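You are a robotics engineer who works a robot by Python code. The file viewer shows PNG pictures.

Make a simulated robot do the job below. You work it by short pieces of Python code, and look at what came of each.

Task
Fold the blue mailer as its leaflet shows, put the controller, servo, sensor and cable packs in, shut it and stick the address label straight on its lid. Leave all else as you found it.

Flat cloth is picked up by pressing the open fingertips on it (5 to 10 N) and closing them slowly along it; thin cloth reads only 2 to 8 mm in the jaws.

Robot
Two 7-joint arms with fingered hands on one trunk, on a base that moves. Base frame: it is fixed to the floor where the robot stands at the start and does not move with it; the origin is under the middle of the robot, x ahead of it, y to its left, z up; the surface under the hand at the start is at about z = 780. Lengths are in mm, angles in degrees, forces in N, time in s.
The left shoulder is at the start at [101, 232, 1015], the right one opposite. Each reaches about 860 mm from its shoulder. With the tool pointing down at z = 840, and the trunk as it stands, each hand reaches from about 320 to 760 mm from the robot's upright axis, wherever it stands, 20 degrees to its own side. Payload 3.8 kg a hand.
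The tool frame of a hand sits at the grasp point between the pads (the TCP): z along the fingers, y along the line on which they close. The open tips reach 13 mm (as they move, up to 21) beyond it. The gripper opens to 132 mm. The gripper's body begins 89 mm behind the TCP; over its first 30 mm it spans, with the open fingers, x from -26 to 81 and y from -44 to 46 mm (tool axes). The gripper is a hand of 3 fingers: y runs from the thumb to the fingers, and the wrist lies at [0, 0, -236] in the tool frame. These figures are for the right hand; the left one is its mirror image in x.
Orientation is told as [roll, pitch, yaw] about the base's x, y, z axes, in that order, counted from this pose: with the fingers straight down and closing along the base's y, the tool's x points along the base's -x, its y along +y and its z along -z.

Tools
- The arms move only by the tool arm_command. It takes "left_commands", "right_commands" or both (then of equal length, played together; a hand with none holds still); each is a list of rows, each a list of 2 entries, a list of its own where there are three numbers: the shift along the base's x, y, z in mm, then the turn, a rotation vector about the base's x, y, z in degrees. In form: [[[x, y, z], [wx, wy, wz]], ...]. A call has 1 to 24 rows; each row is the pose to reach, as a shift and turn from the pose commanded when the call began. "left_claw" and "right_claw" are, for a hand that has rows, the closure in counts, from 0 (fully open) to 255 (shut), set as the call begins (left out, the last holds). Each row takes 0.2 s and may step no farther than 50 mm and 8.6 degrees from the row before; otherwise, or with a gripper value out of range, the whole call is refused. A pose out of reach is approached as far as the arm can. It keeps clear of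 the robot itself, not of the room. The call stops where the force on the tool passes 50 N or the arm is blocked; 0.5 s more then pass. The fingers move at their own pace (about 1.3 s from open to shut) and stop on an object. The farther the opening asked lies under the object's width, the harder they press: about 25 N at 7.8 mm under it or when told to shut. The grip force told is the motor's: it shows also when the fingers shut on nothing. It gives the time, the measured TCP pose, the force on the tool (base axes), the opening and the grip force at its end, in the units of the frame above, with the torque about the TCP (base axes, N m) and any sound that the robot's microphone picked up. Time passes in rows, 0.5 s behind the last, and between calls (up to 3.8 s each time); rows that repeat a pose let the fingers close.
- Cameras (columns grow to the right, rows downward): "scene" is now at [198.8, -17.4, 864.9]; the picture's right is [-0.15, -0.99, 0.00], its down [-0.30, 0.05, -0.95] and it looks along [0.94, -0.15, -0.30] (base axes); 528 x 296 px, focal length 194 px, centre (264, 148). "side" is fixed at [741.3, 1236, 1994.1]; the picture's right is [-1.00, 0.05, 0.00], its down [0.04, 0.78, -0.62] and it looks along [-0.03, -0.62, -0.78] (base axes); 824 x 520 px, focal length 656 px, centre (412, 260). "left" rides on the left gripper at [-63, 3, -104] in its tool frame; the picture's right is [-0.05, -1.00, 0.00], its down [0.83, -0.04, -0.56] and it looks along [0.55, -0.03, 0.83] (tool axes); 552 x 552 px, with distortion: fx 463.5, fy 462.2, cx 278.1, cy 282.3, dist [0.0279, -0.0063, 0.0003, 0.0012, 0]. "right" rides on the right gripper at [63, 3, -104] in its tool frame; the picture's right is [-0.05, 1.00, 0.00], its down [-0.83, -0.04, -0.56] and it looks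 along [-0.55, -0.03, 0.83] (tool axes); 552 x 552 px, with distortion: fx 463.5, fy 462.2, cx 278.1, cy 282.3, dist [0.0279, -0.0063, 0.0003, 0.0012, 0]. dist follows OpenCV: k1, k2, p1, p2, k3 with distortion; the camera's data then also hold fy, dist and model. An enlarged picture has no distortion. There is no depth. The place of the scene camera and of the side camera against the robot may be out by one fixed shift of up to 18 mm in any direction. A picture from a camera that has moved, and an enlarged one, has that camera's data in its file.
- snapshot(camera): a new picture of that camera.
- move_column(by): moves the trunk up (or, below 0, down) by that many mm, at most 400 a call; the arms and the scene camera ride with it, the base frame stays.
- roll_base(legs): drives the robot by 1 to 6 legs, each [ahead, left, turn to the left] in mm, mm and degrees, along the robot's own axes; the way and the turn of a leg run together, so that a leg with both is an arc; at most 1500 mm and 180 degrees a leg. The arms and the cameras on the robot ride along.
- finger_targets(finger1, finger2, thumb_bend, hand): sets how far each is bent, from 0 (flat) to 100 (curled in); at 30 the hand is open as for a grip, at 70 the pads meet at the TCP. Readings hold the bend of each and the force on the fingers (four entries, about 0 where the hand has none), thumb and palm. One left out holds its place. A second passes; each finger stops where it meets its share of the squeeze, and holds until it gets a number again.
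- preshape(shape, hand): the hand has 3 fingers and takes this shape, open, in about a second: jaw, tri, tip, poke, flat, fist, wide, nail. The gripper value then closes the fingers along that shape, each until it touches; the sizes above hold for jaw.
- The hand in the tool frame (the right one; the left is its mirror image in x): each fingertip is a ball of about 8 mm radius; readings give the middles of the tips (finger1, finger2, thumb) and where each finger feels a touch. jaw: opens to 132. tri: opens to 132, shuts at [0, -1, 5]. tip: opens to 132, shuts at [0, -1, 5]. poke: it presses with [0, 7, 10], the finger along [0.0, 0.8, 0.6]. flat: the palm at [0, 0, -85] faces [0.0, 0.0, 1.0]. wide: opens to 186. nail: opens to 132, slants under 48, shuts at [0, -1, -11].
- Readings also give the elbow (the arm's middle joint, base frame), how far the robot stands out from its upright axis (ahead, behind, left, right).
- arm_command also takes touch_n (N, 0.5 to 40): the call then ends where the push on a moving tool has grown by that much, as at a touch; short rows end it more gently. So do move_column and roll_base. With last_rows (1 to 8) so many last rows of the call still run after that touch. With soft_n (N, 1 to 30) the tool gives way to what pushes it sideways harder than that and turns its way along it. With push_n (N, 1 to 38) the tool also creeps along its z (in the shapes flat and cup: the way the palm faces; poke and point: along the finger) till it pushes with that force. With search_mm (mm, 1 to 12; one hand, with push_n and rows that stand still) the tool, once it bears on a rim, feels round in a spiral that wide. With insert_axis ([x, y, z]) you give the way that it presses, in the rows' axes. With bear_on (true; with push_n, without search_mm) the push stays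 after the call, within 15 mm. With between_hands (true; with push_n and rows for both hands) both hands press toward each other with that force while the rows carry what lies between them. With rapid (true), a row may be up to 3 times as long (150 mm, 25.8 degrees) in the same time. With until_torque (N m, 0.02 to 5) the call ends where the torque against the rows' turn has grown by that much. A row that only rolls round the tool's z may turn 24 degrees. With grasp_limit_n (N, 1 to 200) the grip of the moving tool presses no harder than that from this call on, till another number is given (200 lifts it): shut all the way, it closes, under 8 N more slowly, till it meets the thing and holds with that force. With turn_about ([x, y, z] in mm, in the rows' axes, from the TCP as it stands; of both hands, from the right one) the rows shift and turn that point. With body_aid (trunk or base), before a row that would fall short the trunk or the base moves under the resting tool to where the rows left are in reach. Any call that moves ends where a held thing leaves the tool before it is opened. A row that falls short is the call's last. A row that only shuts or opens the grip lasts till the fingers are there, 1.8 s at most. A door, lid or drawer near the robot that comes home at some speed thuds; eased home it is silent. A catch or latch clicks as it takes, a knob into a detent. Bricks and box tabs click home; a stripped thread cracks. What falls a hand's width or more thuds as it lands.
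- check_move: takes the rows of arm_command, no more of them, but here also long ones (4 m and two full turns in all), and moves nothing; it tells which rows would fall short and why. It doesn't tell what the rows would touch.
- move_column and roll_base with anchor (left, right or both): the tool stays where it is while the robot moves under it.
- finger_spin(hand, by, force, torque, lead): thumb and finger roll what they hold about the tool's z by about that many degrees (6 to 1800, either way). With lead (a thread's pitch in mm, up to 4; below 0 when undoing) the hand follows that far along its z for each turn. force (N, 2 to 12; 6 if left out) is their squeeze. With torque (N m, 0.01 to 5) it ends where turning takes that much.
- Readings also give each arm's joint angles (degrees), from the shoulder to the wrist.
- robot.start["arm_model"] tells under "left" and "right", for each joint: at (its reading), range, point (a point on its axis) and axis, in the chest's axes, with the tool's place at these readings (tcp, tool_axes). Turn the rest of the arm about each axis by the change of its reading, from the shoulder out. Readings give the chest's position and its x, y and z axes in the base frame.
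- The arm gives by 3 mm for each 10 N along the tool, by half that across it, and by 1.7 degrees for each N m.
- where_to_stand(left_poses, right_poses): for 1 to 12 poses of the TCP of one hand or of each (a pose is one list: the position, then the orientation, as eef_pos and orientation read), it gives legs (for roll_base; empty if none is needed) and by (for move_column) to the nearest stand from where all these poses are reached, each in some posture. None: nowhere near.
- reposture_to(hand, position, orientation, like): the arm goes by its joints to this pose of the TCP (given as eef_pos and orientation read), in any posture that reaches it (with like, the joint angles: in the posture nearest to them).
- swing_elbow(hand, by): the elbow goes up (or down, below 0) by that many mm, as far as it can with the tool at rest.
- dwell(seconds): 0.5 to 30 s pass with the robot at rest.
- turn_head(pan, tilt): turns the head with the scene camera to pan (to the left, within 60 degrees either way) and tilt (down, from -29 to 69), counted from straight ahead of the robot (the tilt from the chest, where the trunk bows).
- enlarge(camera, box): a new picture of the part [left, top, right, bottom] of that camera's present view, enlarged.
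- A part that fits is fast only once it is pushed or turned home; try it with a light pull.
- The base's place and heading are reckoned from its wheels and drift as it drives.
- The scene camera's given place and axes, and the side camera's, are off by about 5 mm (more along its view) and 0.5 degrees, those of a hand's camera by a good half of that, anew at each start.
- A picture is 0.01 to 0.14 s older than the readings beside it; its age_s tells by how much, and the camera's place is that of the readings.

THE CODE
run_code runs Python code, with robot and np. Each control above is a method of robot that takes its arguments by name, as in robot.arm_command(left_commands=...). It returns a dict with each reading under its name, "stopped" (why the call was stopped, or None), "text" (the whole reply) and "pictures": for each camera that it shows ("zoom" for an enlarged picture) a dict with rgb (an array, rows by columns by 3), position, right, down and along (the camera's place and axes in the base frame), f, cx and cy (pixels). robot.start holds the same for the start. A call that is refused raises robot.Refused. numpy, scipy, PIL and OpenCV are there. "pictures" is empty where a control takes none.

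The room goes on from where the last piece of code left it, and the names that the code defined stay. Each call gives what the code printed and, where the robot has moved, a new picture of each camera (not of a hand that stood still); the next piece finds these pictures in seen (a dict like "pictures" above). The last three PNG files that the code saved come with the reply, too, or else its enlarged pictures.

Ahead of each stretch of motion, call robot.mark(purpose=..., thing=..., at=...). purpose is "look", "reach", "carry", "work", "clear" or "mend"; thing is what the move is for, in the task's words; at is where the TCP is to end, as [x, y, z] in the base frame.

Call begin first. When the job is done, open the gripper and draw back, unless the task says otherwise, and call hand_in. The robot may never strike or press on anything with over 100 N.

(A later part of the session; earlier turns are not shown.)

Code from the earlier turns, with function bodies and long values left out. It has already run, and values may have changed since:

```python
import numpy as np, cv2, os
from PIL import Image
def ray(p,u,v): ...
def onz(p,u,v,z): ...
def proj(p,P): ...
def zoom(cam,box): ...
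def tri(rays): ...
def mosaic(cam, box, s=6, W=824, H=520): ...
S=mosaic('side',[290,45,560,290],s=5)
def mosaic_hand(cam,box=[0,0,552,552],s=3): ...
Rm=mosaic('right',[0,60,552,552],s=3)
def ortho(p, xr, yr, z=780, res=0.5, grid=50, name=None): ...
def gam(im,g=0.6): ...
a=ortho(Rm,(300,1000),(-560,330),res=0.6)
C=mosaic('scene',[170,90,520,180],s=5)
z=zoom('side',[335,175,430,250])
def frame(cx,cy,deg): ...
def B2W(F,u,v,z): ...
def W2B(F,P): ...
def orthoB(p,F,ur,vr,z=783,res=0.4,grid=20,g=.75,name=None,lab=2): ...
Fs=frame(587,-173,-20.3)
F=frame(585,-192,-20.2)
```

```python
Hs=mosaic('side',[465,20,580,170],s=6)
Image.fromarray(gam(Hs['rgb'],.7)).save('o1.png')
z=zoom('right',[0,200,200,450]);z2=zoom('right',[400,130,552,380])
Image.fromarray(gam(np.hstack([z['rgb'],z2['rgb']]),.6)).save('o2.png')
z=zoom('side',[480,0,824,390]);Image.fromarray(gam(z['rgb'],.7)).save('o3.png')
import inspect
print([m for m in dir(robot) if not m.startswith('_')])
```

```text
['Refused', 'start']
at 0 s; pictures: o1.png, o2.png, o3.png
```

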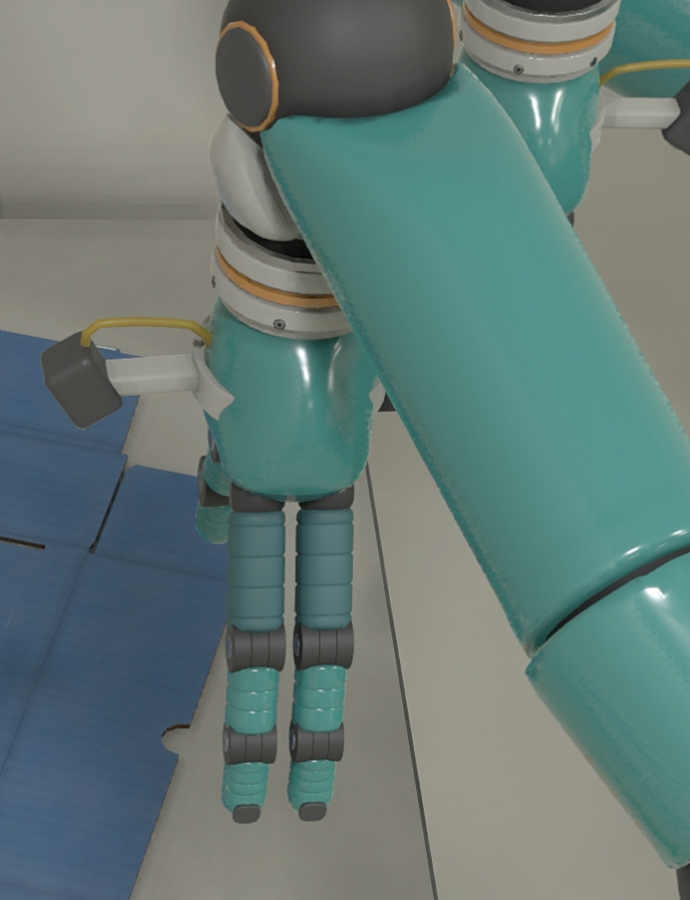

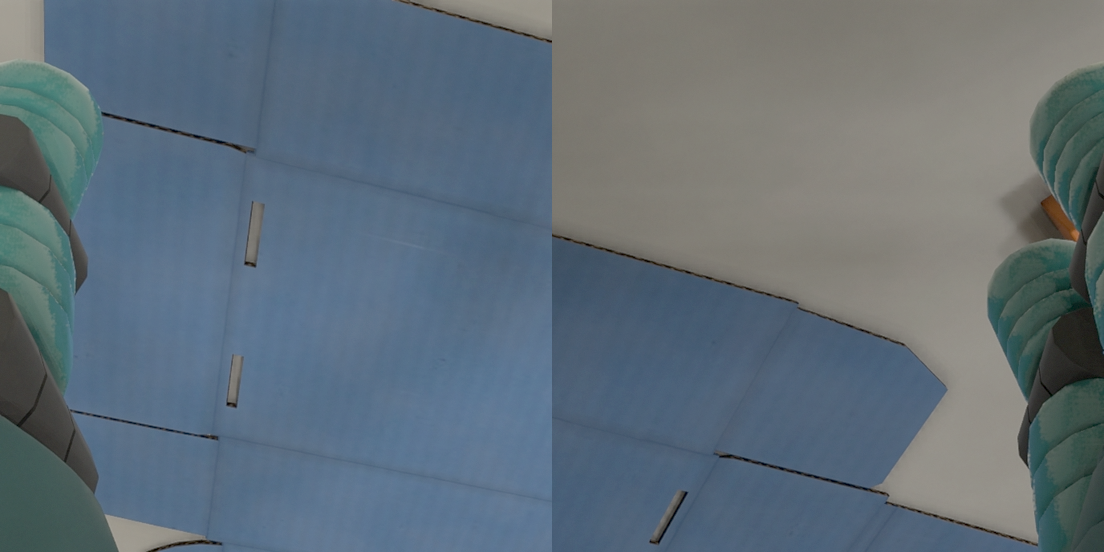

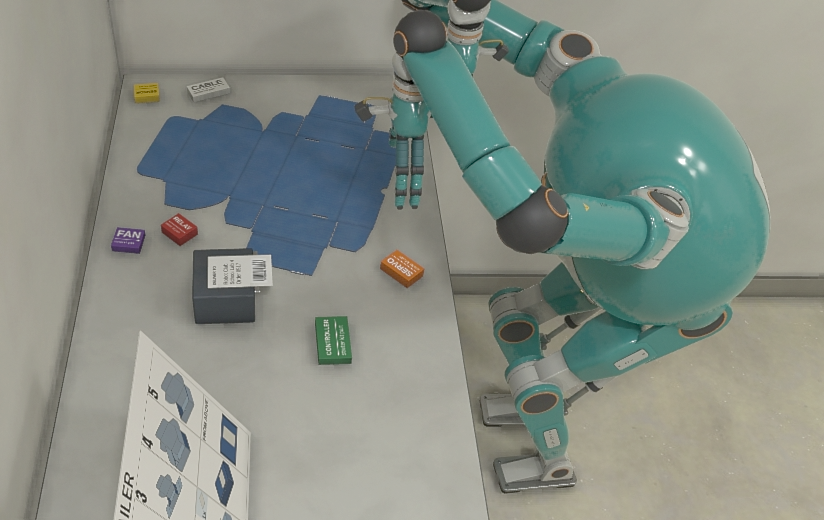

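```python
P0=robot.start['pictures']
sd=P0['side'];sc=P0['scene']
z=zoom('side',[530,170,670,260]);Image.fromarray(gam(z['rgb'],.7)).save('o1.png')
print('floor/wall',onz(sd,555,221,0),onz(sd,600,222,0), onz(sd,800,226,0))
print('table right edge',onz(sd,297,56,780),onz(sd,495,57,780))
print('table front edge',onz(sd,545,210,780),onz(sd,593,515,780))
print('room corner',tri([ray(sd,297,50),ray(sc,365,95)]))
from scipy.spatial.transform import Rotation as Rot
R0=np.diag([-1.,1,-1])
def o2R(o): return Rot.from_euler('xyz',o,degrees=True).as_matrix()@R0
def R2o(R): return Rot.from_matrix(R@R0.T).as_euler('xyz',degrees=True)
AM=robot.start['arm_model']
def fk_chest(h,q):
    m=AM[h]; R=np.eye(3); t=np.zeros(3); pts=[];axs=[]
    for i in range(7):
        p=np.array(m['point'][i]);a=np.array(m['axis'][i]);a=a/np.linalg.norm(a)
        pts.append(R@p+t);axs.append(R@a)
        Ri=Rot.from_rotvec(a*np.radians(q[i]-m['at'][i])).as_matrix()
        t=t+R@(p-Ri@p); R=R@Ri
    return R@np.array(m['tcp'])+t, R@np.array(m['tool_axes']).T, np.array(pts), np.array(axs)
def fk(h,q,ch):
    p,R,pts,axs=fk_chest(h,q); cp,cR=ch
    return cp+cR@p,cR@R,cp+pts@cR.T,axs@cR.T
def chest(r): return np.array(r['chest position']),np.array(r['chest axes']).T
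st=robot.start
for h in ['left','right']:
    p,R,pts,axs=fk(h,st[h+'_joint angles'],chest(st)); print(h,p,R2o(R),'\n',pts.round())
```

```text
floor/wall [ 7.48439378e+01 -5.13253435e+02  2.27373675e-13] [-106.76061592 -499.08441477    0.        ] [-909.35901275 -438.88413547    0.        ]
table right edge [1015.65692483 -553.48879426  780.        ] [ 397.29167316 -518.48114423  780.        ]
table front edge [353.85042841 133.08870926 780.        ] [396.99523921 878.85081953 780.        ]
room corner (array([1004.91281988, -573.21340961,  815.14197521]), [24.01647266087279, 24.0164726608727])
left [ 487.22117833  137.38973491 1072.44209097] [-0.01983787  0.10489001  0.05828973] 
 [[  72.  174.  990.]
 [ 100.  232. 1014.]
 [ 173.  279. 1057.]
 [ 351.  364. 1170.]
 [ 409.  303. 1223.]
 [ 488.  137. 1309.]
 [ 488.  137. 1254.]]
right [ 344.89795305 -137.43836275  987.38644765] [-0.05479212 -0.08140368  0.06226022] 
 [[  72. -174.  990.]
 [ 102. -234. 1006.]
 [ 179. -289. 1023.]
 [ 370. -399. 1082.]
 [ 379. -317. 1138.]
 [ 345. -137. 1224.]
 [ 345. -137. 1169.]]
at 0 s; pictures: o1.png
```

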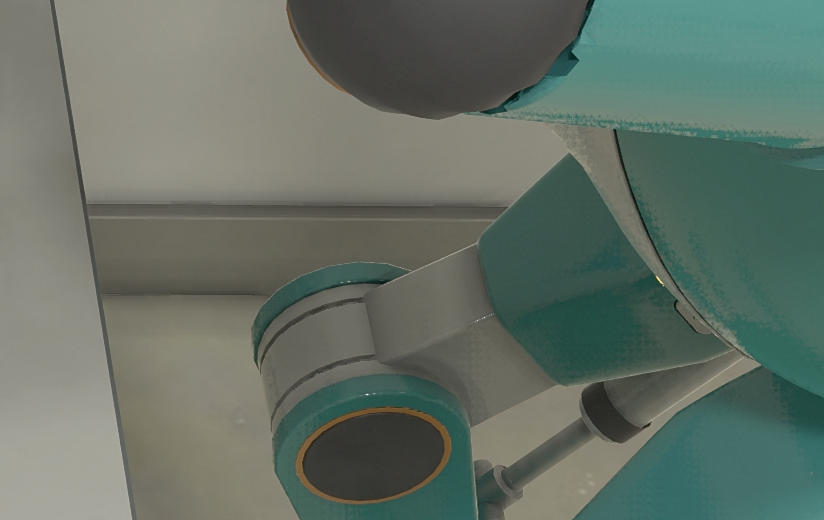

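```python
def mkR(z,y):
    z=np.array(z,float);z/=np.linalg.norm(z);y=np.array(y,float);y-=z*(y@z);y/=np.linalg.norm(y)
    return np.column_stack([np.cross(y,z),y,z])
def pose(p,R): return [float(a) for a in list(p)+list(R2o(R))]
def hd(a): a=np.radians(a); return np.array([np.cos(a),np.sin(a),0])
Z=np.array([0,0,1.])
for tilt in [0,30,45]:
    for h in ['left','right']:
        R=mkR(np.sin(np.radians(tilt))*hd(-15)-np.cos(np.radians(tilt))*Z,hd(75))
        try:
            r=robot.where_to_stand(**{h+'_poses':[pose([952,-480,795],R)]}); print(tilt,h,r['text'])
        except Exception as e: print(tilt,h,e)
r=robot.check_move(right_commands=[[[240,-100,-190],[0,0,-20]]]);print(r['text'])
r=robot.check_move(left_commands=[[[0,-200,-280],[0,0,70]]]);print(r['text'])
r=robot.check_move(left_commands=[[[340,-240,-280],[0,0,0]]]);print(r['text'])
```

```text
0 left legs: [[150.0, -225.0, 0.0], [0.0, 0.0, -90.0]]
by: 0.0
0 right legs: [[300.0, -150.0, 0.0], [0.0, 0.0, 30.0]]
by: 100.0
30 left legs: [[150.0, -225.0, 0.0], [0.0, 0.0, -60.0]]
by: 0.0
30 right legs: [[300.0, -75.0, 0.0]]
by: 100.0
45 left legs: [[150.0, -150.0, 0.0], [0.0, 0.0, -60.0]]
by: 0.0
45 right legs: [[150.0, -150.0, 0.0], [0.0, 0.0, 15.0]]
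by: 0.0
every row is in reach
right fingertips at the last pose, as now bent (base frame): [[599.0, -164.0, 793.0], [622.0, -172.0, 793.0], [560.0, -308.0, 794.0]]
every row is in reach
left fingertips at the last pose, as now bent (base frame): [[422.0, -26.0, 789.0], [414.0, -49.0, 789.0], [558.0, -88.0, 790.0]]
left hand would fall short: row 1 (row 1: the arm is stretched; short by 236.0 mm and 0.0 degrees; no clear posture reaches the last pose from here; it does with the base 300.0 mm ahead and 0.0 to the left; with body_aid the robot looks for a place from which the rows are in reach)
left fingertips at the last pose, as now bent (base frame): [[840.0, -29.0, 789.0], [816.0, -29.0, 789.0], [828.0, -178.0, 790.0]]
at 0 s; pictures: scene, side
```

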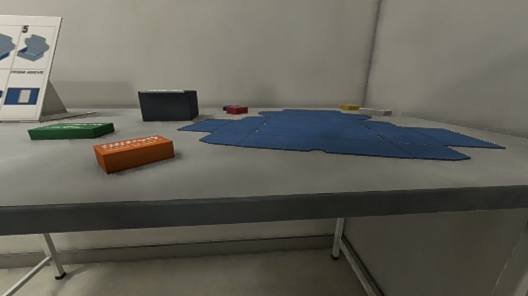

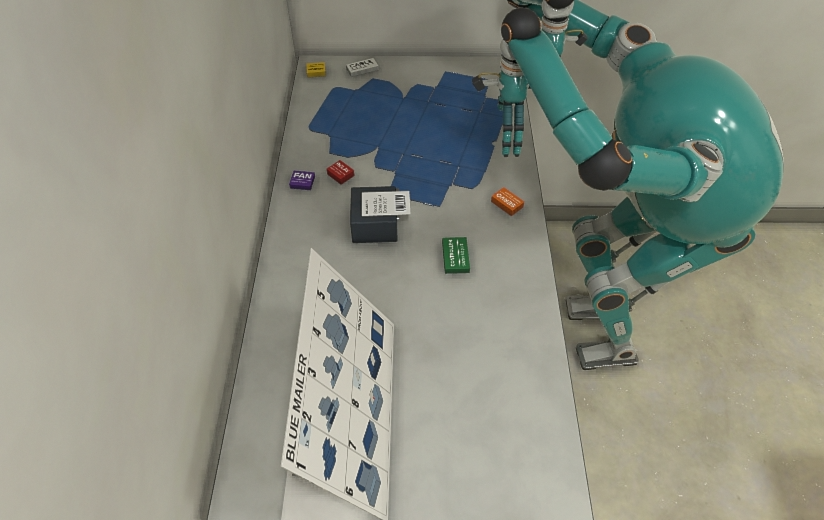

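```python
from scipy.spatial.transform import Slerp
last=robot.start
CMD={h:(np.array(last[h+'_eef_pos'],float),o2R(last[h+'_orientation'])) for h in ['left','right']}
def meas(h,r=None):
    r=r or last
    return np.array(r[h+'_eef_pos'],float),o2R(r[h+'_orientation'])
def sync(h=None):
    for k in ([h] if h else ['left','right']): CMD[k]=meas(k)
def rep(r,hs=('left','right'),full=False):
    global last
    last=r
    if r.get('stopped'): print('STOPPED:',r['stopped'])
    ex=[l for l in r['text'].split('\n') if not any(l.startswith(k) for k in ('left_','right_','t:','trunk travel','robot x','stands out','chest ','head pan'))]
    if ex: print(' | '.join(ex))
    for h in hs:
        print(h[0].upper(),'p',r[h+'_eef_pos'],'o',r[h+'_orientation'],'F',r[h+'_wrist_force'],'M',r[h+'_moment'],'open',r[h+'_opening'],'ff',r[h+'_finger forces'],'d',(meas(h)[0]-CMD[h][0]).round(1))
        if full: print('   tips',r[h+'_fingertips'],'bend',r[h+'_bend'],'q',r[h+'_joint angles'],'elbow',r[h+'_elbow'])
    return r
def ang(Ra,Rb): return np.degrees(Rot.from_matrix(Rb@Ra.T).magnitude())
def lerp(a,b,t):
    return a[0]+(b[0]-a[0])*t, Rot.from_rotvec(Rot.from_matrix(b[1]@a[1].T).as_rotvec()*t).as_matrix()@a[1]
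def plan(paths,step=45,astep=8):
    # paths: {hand:[(p,R),...]} equal numbers of waypoints
    hs=list(paths); out={h:[] for h in hs}; cur={h:CMD[h] for h in hs}
    n=len(paths[hs[0]])
    steps=step if hasattr(step,'__len__') else [step]*n
    for i in range(n):
        w={h:(np.array(paths[h][i][0],float),cur[h][1] if paths[h][i][1] is None else paths[h][i][1]) for h in hs}
        k=max(1,*[int(np.ceil(max(np.linalg.norm(w[h][0]-cur[h][0])/steps[i],ang(cur[h][1],w[h][1])/astep)-1e-6)) for h in hs])
        for h in hs:
            out[h]+=[lerp(cur[h],w[h],(j+1)/k) for j in range(k)]; cur[h]=w[h]
    return out
def rows_of(h,seq):
    p0,R_0=CMD[h]
    return [[[round(float(a),2) for a in p-p0],[round(float(a),3) for a in np.degrees(Rot.from_matrix(R@R_0.T).as_rotvec())]] for p,R in seq]
def chk(left=None,right=None):
    paths={h:w for h,w in (('left',left),('right',right)) if w is not None}
    r=robot.check_move(**{h+'_commands':rows_of(h,[(np.array(p,float),CMD[h][1] if R is None else R) for p,R in w]) for h,w in paths.items()})
    t=[l for l in r['text'].split('\n') if 'fingertips' not in l]; print('chk:',' | '.join(t)); return 'every row' in r['text']
def go(left=None,right=None,step=45,astep=8,lc=None,rc=None,full=False,quiet=False,**kw):
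    paths={h:w for h,w in (('left',left),('right',right)) if w is not None}
    seq=plan(paths,step,astep); hs=list(seq); n=len(seq[hs[0]])
    nch=int(np.ceil(n/24)); sz=int(np.ceil(n/nch))
    for i in range(0,n,sz):
        a={h+'_commands':rows_of(h,seq[h][i:i+sz]) for h in hs}
        if lc is not None and i==0: a['left_claw']=int(lc)
        if rc is not None and i==0: a['right_claw']=int(rc)
        r=robot.arm_command(**a,**kw)
        short=False
        for h in hs:
            CMD[h]=seq[h][min(n,i+sz)-1]
            if r['stopped'] or 'push_n' in kw or 'soft_n' in kw or np.linalg.norm(meas(h,r)[0]-CMD[h][0])>12:
                CMD[h]=meas(h,r); short=short or bool(r['stopped'])
        if r['stopped'] or i+sz>=n: 
            rep(r,hs if quiet else ('left','right'),full); break
    return r
def Ryaw(psi): return o2R([0,0,psi])
def tiltR(R,head,t):
    # lean the hand so that its wrist moves toward heading 'head' by t degrees
    return Rot.from_rotvec(np.cross(Z,hd(head))*np.radians(t)).as_matrix()@R
def mark(purpose,thing,at): robot.mark(purpose=purpose,thing=thing,at=[float(round(a,1)) for a in at])
chk(left=[([383,73,890],Ryaw(95))],right=[([534,-50,890],Ryaw(5))])
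mark('reach','blue mailer',[488,-76,890])
rep(robot.preshape(shape='nail',hand='left'),['left'],True)
r=go(left=[([383,73,890],Ryaw(95))],right=[([534,-50,890],Ryaw(5))],lc=180,rc=235,full=True)
print(r['stands out'],r['chest position'])
```

```text
chk: every row is in reach
L p [487.7, 138.1, 1074.3] o [-0.2, 0.1, 0.2] F [-0.8, -0.3, 0.1] M [0.02, -0.01, -0.03] open 132.0 ff [0.0, 0.0, 0.0, 0.0, 0.0, 0.0] d [0.1 0.  0. ]
   tips [[-12.3, 74.0, 5.7], [11.7, 74.0, 5.2], [-0.3, -74.6, 3.8]] bend [30.0, 30.0, 30.0] q [146.9, 61.5, -69.7, 85.5, -62.6, 115.2, -25.2] elbow [349.1, 364.9, 1169.0]
left joints allow a turn about the tool's z of: [270.0, -80.0] | right joints allow a turn about the tool's z of: [200.0, -140.0]
L p [381.3, 73.2, 890.9] o [0.0, -0.3, 94.8] F [-0.7, 0.5, 0.2] M [0.0, 0.03, 0.0] open 38.9 ff [0.0, 0.0, 0.1, 0.1, 0.1, 0.1] d [-1.7  0.2  0.9]
   tips [[-12.2, 27.7, -11.3], [11.8, 28.5, -11.4], [-0.1, -28.1, -11.5]] bend [62.0, 62.0, 46.0] q [148.2, 62.1, -89.8, 124.2, -63.4, 80.6, 94.5] elbow [354.9, 364.3, 1163.8]
R p [534.0, -52.1, 889.4] o [-0.4, 0.0, 5.0] F [0.1, 0.7, -0.6] M [-0.01, -0.02, 0.0] open 9.0 ff [0.1, 0.1, 0.1, 0.0, 0.1, 0.0] d [ 0.  -2.1 -0.6]
   tips [[11.7, 12.4, 5.4], [-11.6, 12.1, 5.0], [-0.5, -13.4, 4.0]] bend [67.0, 67.0, 67.0] q [127.9, 48.6, -70.1, 89.1, 100.7, -99.8, -24.6] elbow [409.1, -316.0, 1073.7]
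[581.0, 290.0, 431.0, 381.0] [55.4, 0.5, 998.3]
at 4 s; pictures: scene, right, left, side
```

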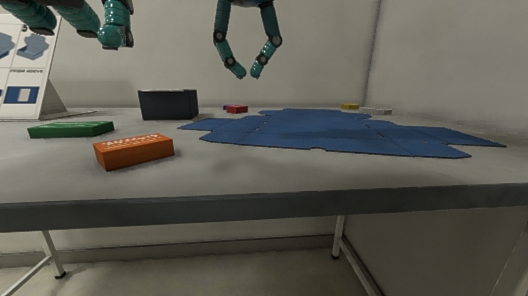

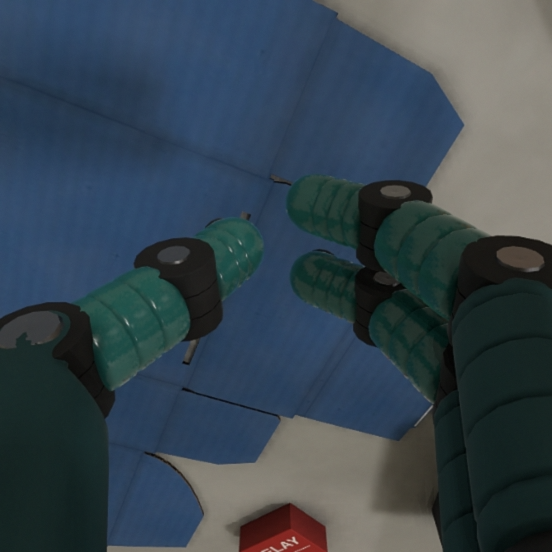

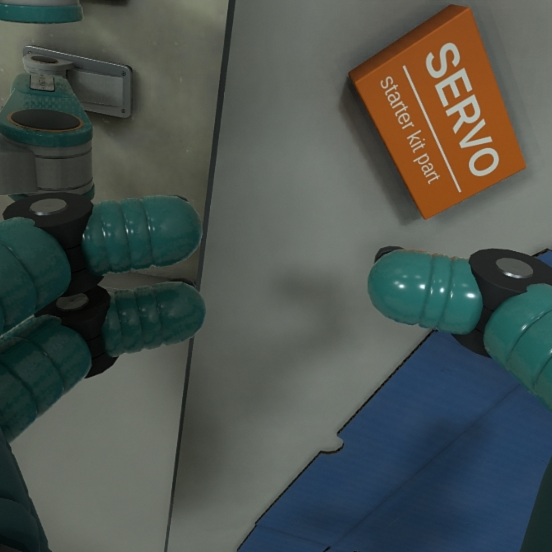

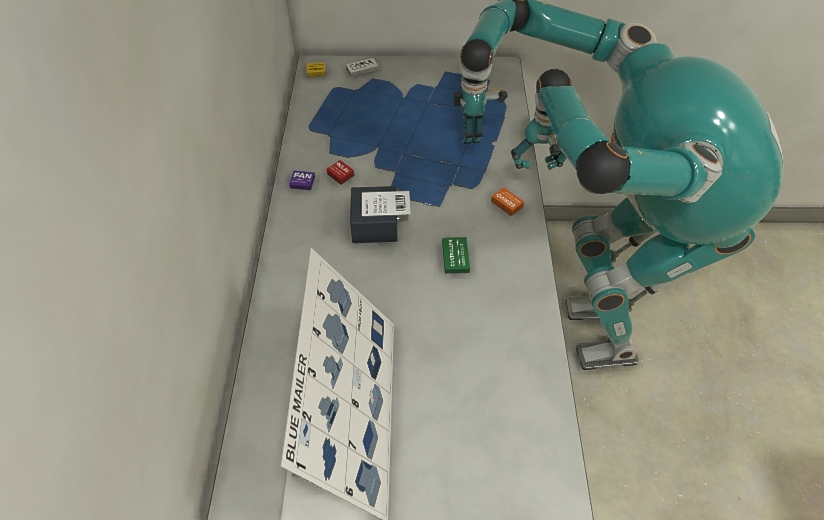

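```python
z1=zoom('side',[500,125,580,180]);Image.fromarray(gam(z1['rgb'],.6)).save('o1.png')
z2=zoom('scene',[200,0,300,90]);
z3=zoom('scene',[0,0,150,60]);Image.fromarray(gam(np.vstack([z2['rgb'],z3['rgb']]),.6)).save('o2.png')
z4=zoom('left',[60,150,260,380]);z5=zoom('left',[340,180,552,380]);Image.fromarray(gam(np.hstack([z4['rgb'],z5['rgb']]),.5)).save('o3.png')
```

```text
at 4 s; pictures: o1.png, o2.png, o3.png
```

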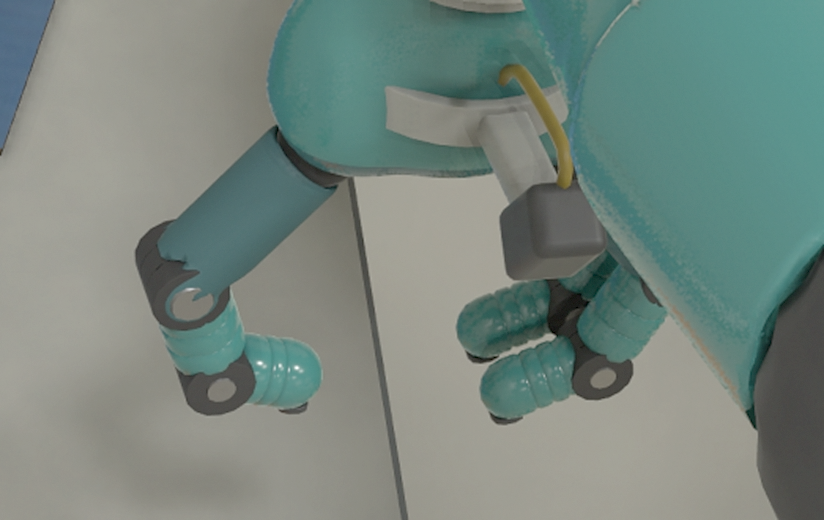

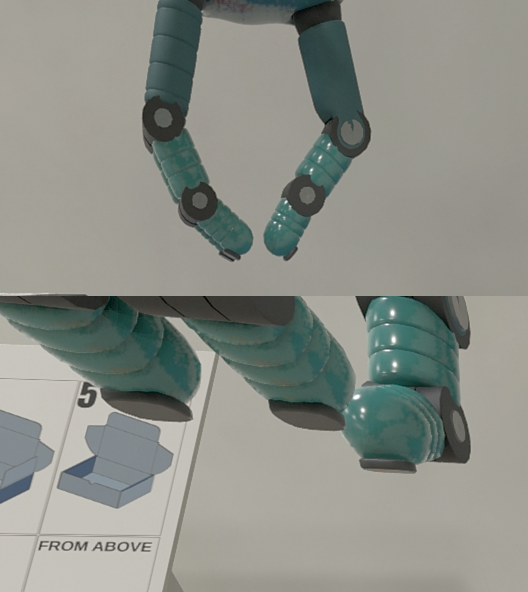

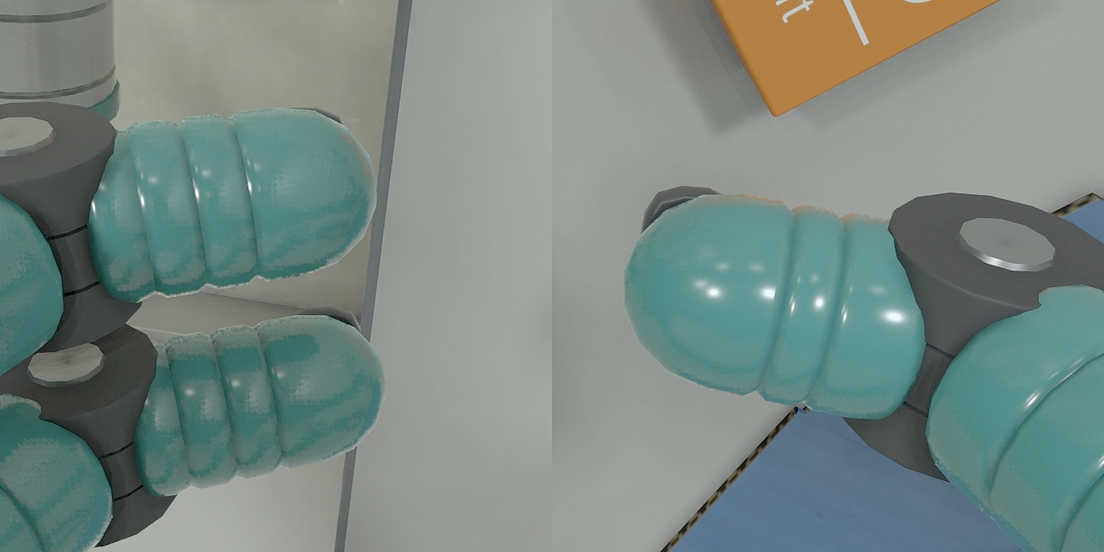

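```python
# keep pre-drive views for calibration
pre=dict(seen)
mark('reach','blue mailer',[488,-76,890])
r=robot.roll_base(legs=[[104,44,-25]]); last=r; sync(); rep(r,full=True)
print(r['robot x, y, heading'],r['stands out'],r['chest position'])
Rm2=robot.snapshot(camera='right')['pictures']['right']; Lm2=robot.snapshot(camera='left')['pictures']['left']
a=orthoB(Rm2,F,(-170,170),(-220,220),res=0.5);b=orthoB(Lm2,F,(-170,170),(-220,220),res=0.5)
Image.fromarray(np.hstack([a,b])).save('o1.png')
```

```text
L p [485.7, -71.4, 891.1] o [0.2, -0.2, 70.1] F [-0.3, 0.6, 0.3] M [-0.02, 0.01, 0.04] open 38.8 ff [0.0, 0.0, 0.0, 0.0, 0.1, 0.0] d [0. 0. 0.]
   tips [[-12.2, 27.7, -11.3], [11.8, 28.5, -11.4], [-0.1, -28.1, -11.5]] bend [62.0, 62.0, 46.0] q [148.1, 62.1, -89.7, 124.1, -63.4, 80.7, 94.2] elbow [583.4, 209.7, 1162.1]
R p [573.1, -248.8, 889.7] o [-0.3, -0.1, -19.4] F [-0.3, 0.1, 0.4] M [-0.02, -0.01, -0.01] open 9.6 ff [0.0, 0.0, 0.1, 0.0, 0.0, 0.0] d [0. 0. 0.]
   tips [[12.2, 13.1, 6.2], [-12.1, 12.5, 6.5], [-0.5, -13.4, 4.0]] bend [67.0, 67.0, 67.0] q [127.9, 48.7, -70.1, 89.3, 100.6, -99.7, -24.5] elbow [349.8, -436.9, 1069.6]
[108.0, 21.5, -24.5] [581.0, 290.0, 431.0, 382.0] [158.2, -3.0, 998.2]
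at 6 s; pictures: scene, right, left, side, o1.png
```

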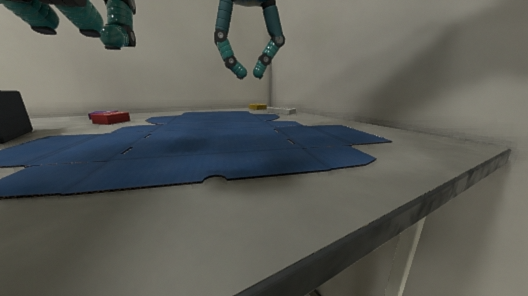

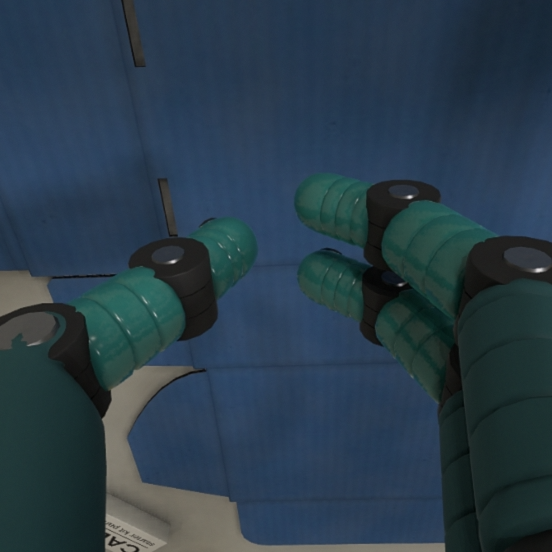

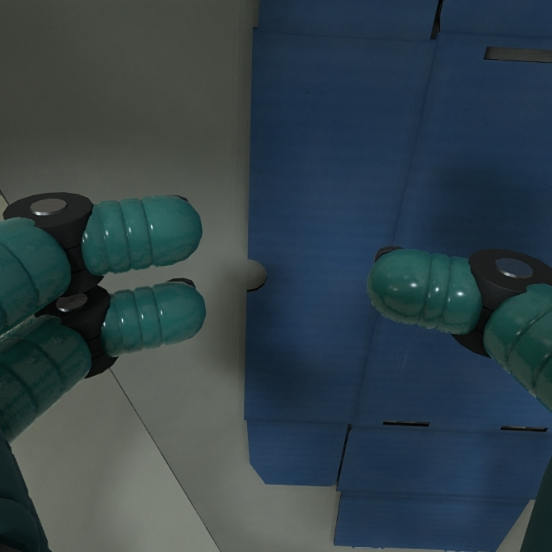

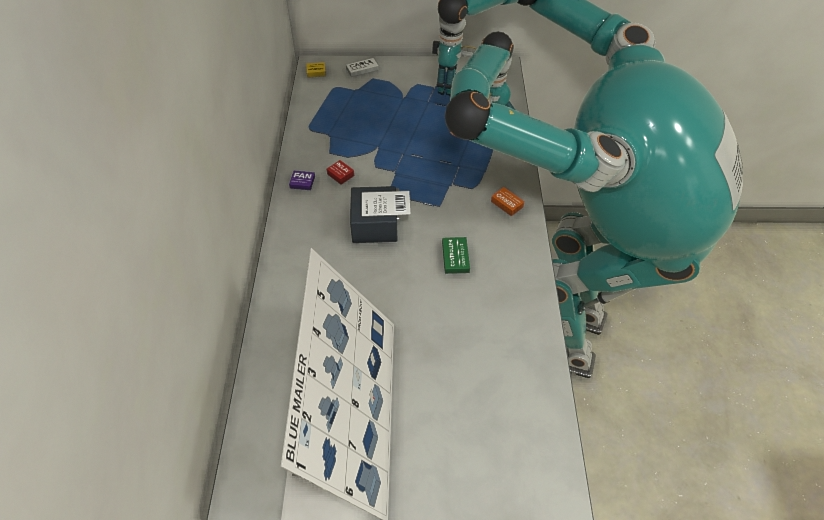

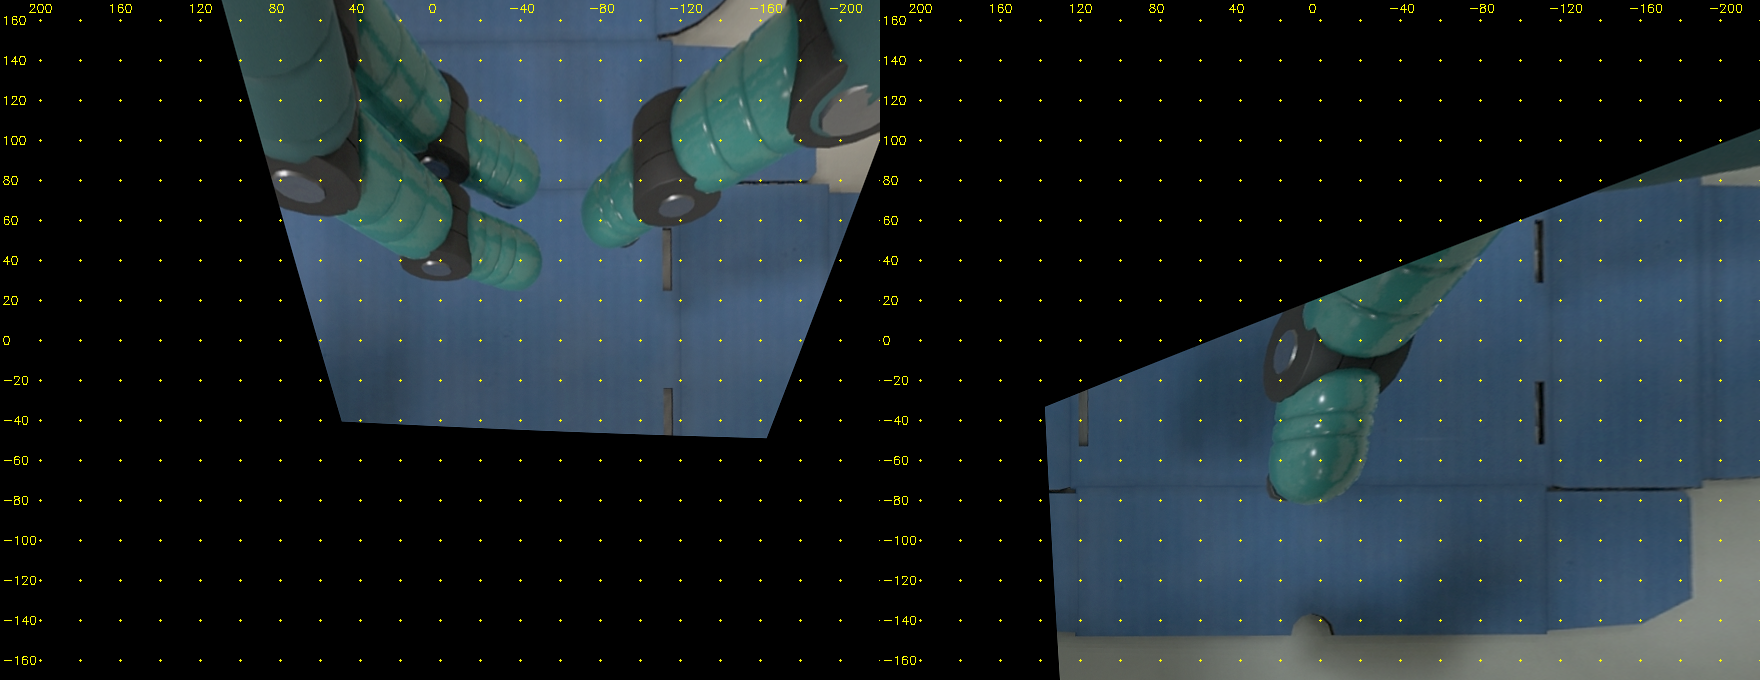

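```python
F=frame(585.8,-191.2,-20.0)
def B(u,v,z): return B2W(F,u,v,z)
def at_pt(P,R,t): return (np.array(P,float)-R@np.array(t,float),R)   # TCP pose that puts tool point t at P
def tips(h,r=None):
    r=r or last; p,R=meas(h,r); return np.array([p+R@np.array(t) for t in r[h+'_fingertips']])
def tipsB(h): return np.array([W2B(F,t) for t in tips(h)]).round(1)
FB=np.array([0,28.1,-11.35])  # middle between left finger balls in nail shape
RL=tiltR(Ryaw(F['deg']+90),F['deg']+180,14)
RR=Ryaw(F['deg'])
pl=at_pt(B(-164,72,802),RL,FB); pr=(B(15,-60,810),RR)
chk(left=[pl],right=[pr])
mark('reach','blue mailer',pl[0])
go(left=[pl],right=[pr])
r=go(right=[(B(15,-60,788),RR)],step=4,touch_n=7,quiet=True); print(tipsB('right'))
r=go(left=[at_pt(B(-164,72,785),RL,FB)],step=2.5,touch_n=1.5,full=True); print(tipsB('left'))
```

```text
chk: every row is in reach
left joints allow a turn about the tool's z of: [290.0, -50.0] | right joints allow a turn about the tool's z of: [200.0, -140.0]
L p [485.5, -76.5, 798.1] o [-14.1, 0.2, 70.3] F [0.0, 0.6, 0.6] M [-0.04, -0.01, 0.03] open 38.8 ff [0.1, 0.0, 0.0, 0.0, 0.0, 0.0] d [1.  1.2 0.3]
R p [578.0, -250.6, 808.8] o [0.1, -0.1, -19.9] F [0.2, -0.3, 0.4] M [-0.02, 0.01, 0.0] open 9.6 ff [0.0, 0.0, 0.0, 0.0, 0.0, 0.0] d [-1.4  2.1 -1.2]
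STOPPED: stopped in row 6 (right hand): the force on the tool changed by as much as was asked; the commanded pose now lies on the row's line, as far along as the tool got
right joints allow a turn about the tool's z of: [190.0, -140.0] | stopped in row 6 (right hand): the force on the tool changed by as much as was asked; the commanded pose now lies on the row's line, as far along as the tool got
R p [579.4, -252.5, 798.2] o [0.1, -0.1, -19.9] F [-0.1, 0.1, 1.4] M [0.0, 0.01, 0.01] open 10.1 ff [0.2, 0.0, 0.0, 0.1, 0.8, 0.2] d [0. 0. 0.]
[[  2.7 -46.2 792.8]
 [ 26.8 -46.1 793.5]
 [ 15.5 -73.2 794.2]]
STOPPED: stopped in row 7 (left hand): the force on the tool changed by as much as was asked; the commanded pose now lies on the row's line, as far along as the tool got
left joints allow a turn about the tool's z of: [290.0, -50.0] | stopped in row 7 (left hand): the force on the tool changed by as much as was asked; the commanded pose now lies on the row's line, as far along as the tool got
L p [486.3, -77.4, 783.2] o [-14.0, 0.2, 70.3] F [0.3, -0.4, -0.6] M [0.01, 0.0, 0.0] open 38.8 ff [0.2, 0.1, 0.0, 0.0, 0.0, 0.0] d [0. 0. 0.]
   tips [[-11.8, 26.4, -11.8], [11.9, 27.3, -10.6], [-0.1, -28.1, -11.5]] bend [63.0, 63.0, 46.0] q [141.5, 54.2, -99.8, 137.3, -95.5, 72.1, 118.0] elbow [596.0, 163.8, 1130.2]
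R p [578.2, -250.6, 798.0] o [0.1, -0.1, -19.9] F [-0.6, 0.5, 0.6] M [0.02, 0.0, -0.02] open 10.1 ff [0.0, 0.0, 0.0, 0.1, 0.2, 0.0] d [-1.2  1.9 -0.2]
   tips [[12.2, 13.6, 5.4], [-11.9, 13.7, 4.7], [-0.5, -13.4, 4.0]] bend [67.0, 67.0, 67.0] q [118.7, 47.9, -72.6, 92.0, 93.0, -92.1, -23.8] elbow [350.8, -448.9, 1022.1]
[[-161.    84.6  788.2]
 [-161.4   60.9  786.9]
 [-107.9   73.2  801.2]]
at 11 s; pictures: scene, right, left, side
```

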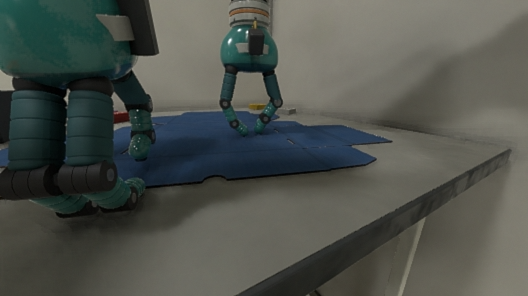

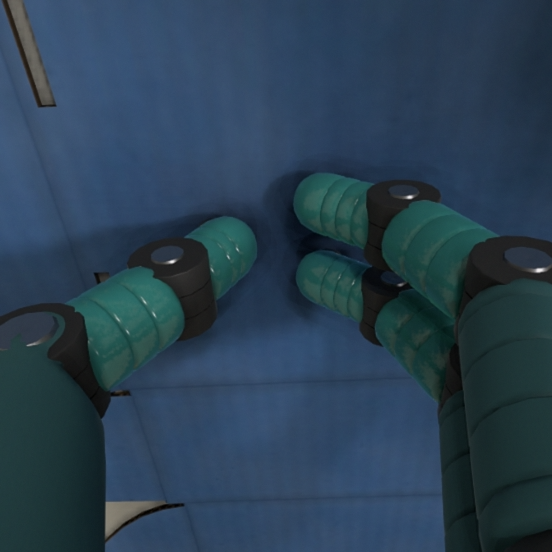

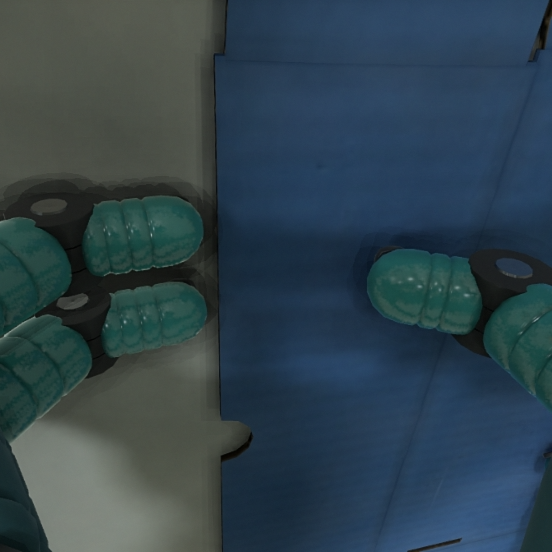

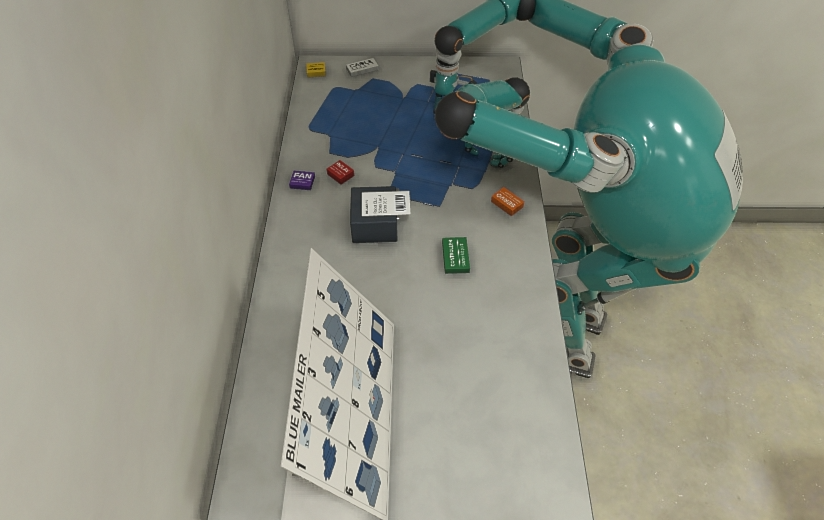

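```python
mark('work','blue mailer',CMD['right'][0])
r=go(right=[CMD['right']]*3,push_n=9,bear_on=True,quiet=True)
p,R=CMD['left']
mark('work','blue mailer',p+9*F['u'])
r=go(left=[(p,R),(p+9*F['u'],R)],step=1.5,push_n=2.5,insert_axis=[0,0,-1],full=True); print(tipsB('left'))
z=zoom('left',[80,150,300,370]);z2=zoom('scene',[30,150,180,235])
Image.fromarray(gam(z['rgb'],.55)).save('o1.png');Image.fromarray(gam(z2['rgb'],.55)).save('o2.png')
```

```text
right joints allow a turn about the tool's z of: [190.0, -140.0]
R p [578.3, -250.4, 797.7] o [0.1, -0.3, -20.0] F [-0.9, -1.2, 9.8] M [-0.02, 0.06, -0.01] open 10.6 ff [2.4, 1.2, 0.1, 0.0, 5.7, 0.1] d [0. 0. 0.]
left joints allow a turn about the tool's z of: [290.0, -50.0]
L p [491.9, -79.6, 784.5] o [-13.7, 0.2, 70.2] F [-2.7, 1.8, 4.6] M [0.04, 0.11, -0.01] open 38.8 ff [2.2, 2.7, 0.0, 0.0, 0.1, 0.0] d [0. 0. 0.]
   tips [[-12.3, 27.3, -10.9], [12.3, 27.8, -8.9], [-0.1, -28.1, -11.5]] bend [62.0, 62.0, 46.0] q [141.1, 54.7, -99.8, 136.1, -95.2, 71.9, 116.1] elbow [597.2, 165.5, 1127.5]
R p [578.1, -251.0, 797.8] o [-0.1, -0.3, -20.1] F [-0.6, -1.8, 9.7] M [-0.17, 0.06, -0.04] open 9.4 ff [0.0, 0.1, 0.0, 0.0, 9.4, 0.0] d [-0.2 -0.6  0.1]
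   tips [[12.2, 13.6, 5.4], [-11.9, 13.7, 4.7], [-0.5, -13.4, 4.0]] bend [67.0, 67.0, 67.0] q [118.6, 47.8, -72.7, 92.0, 92.7, -92.2, -23.7] elbow [351.0, -443.2, 1018.4]
[[-155.6   85.   788.6]
 [-155.5   60.4  786.6]
 [-101.8   73.   802.3]]
at 13 s; pictures: scene, left, side, o1.png, o2.png
```

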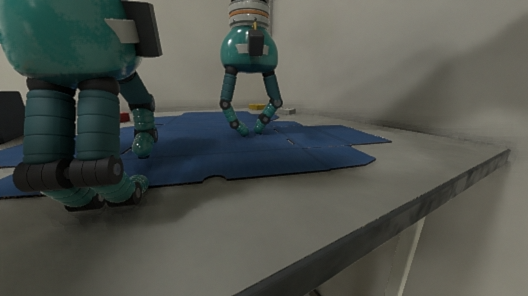

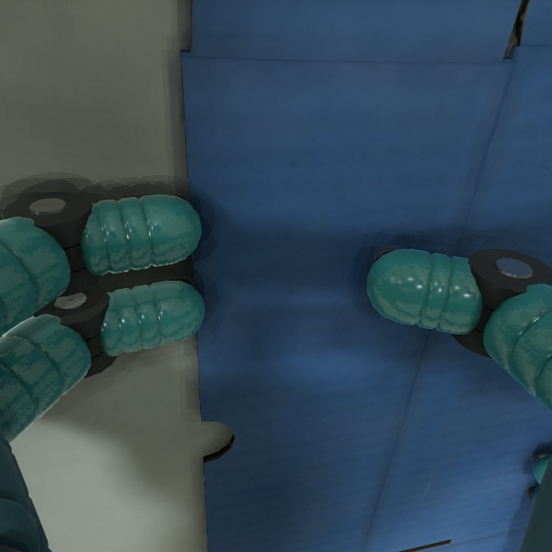

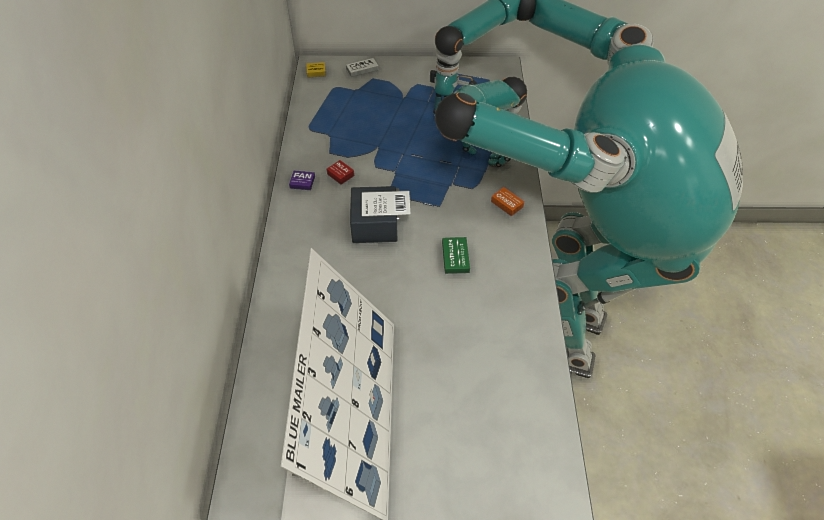

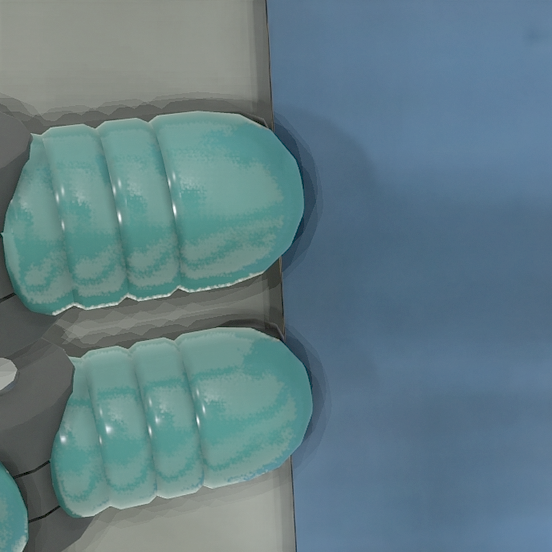

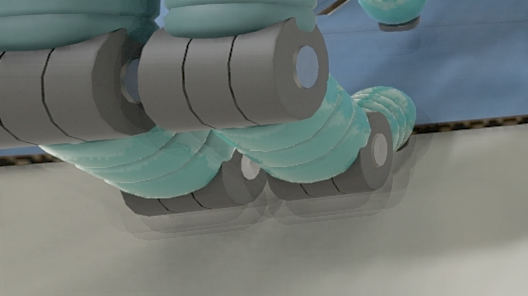

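```python
p,R=CMD['left']
w=[(p+1.5*F['u'],R),(p+2*F['u']+6*Z,R),(p+3.5*F['u']+16*Z,R)]
mark('work','blue mailer',w[-1][0])
r=go(left=w,step=2,full=True); print(tipsB('left'))
z=zoom('left',[80,150,300,370]);z2=zoom('scene',[30,130,210,235])
Image.fromarray(gam(z['rgb'],.55)).save('o1.png');Image.fromarray(gam(z2['rgb'],.55)).save('o2.png')
```

```text
left joints allow a turn about the tool's z of: [280.0, -50.0]
L p [496.4, -81.0, 797.9] o [-14.1, 0.2, 70.3] F [0.3, 0.3, 0.8] M [0.02, -0.01, 0.01] open 38.1 ff [0.0, 0.0, 0.0, 0.0, 0.1, 0.1] d [ 1.2 -0.2 -2.6]
   tips [[-12.1, 27.6, -10.8], [12.0, 27.7, -11.1], [-0.1, -28.1, -11.5]] bend [63.0, 63.0, 46.0] q [142.3, 56.1, -98.5, 135.5, -92.8, 72.8, 114.0] elbow [594.9, 175.8, 1134.1]
R p [578.6, -250.7, 796.5] o [0.3, -0.3, -20.0] F [0.0, -0.9, 9.9] M [0.04, -0.01, 0.01] open 9.4 ff [3.1, 2.9, 0.0, 0.1, 3.4, 0.0] d [ 0.3 -0.3 -1.2]
   tips [[11.6, 9.8, 5.1], [-13.0, 9.0, 3.7], [0.5, -8.5, 2.3]] bend [70.0, 70.0, 68.0] q [118.4, 47.7, -72.6, 92.0, 92.6, -91.8, -23.8] elbow [349.2, -448.0, 1019.7]
[[-151.2   84.9  801.6]
 [-151.2   60.8  802. ]
 [ -97.2   73.3  815.9]]
at 16 s; pictures: scene, left, side, o1.png, o2.png
```

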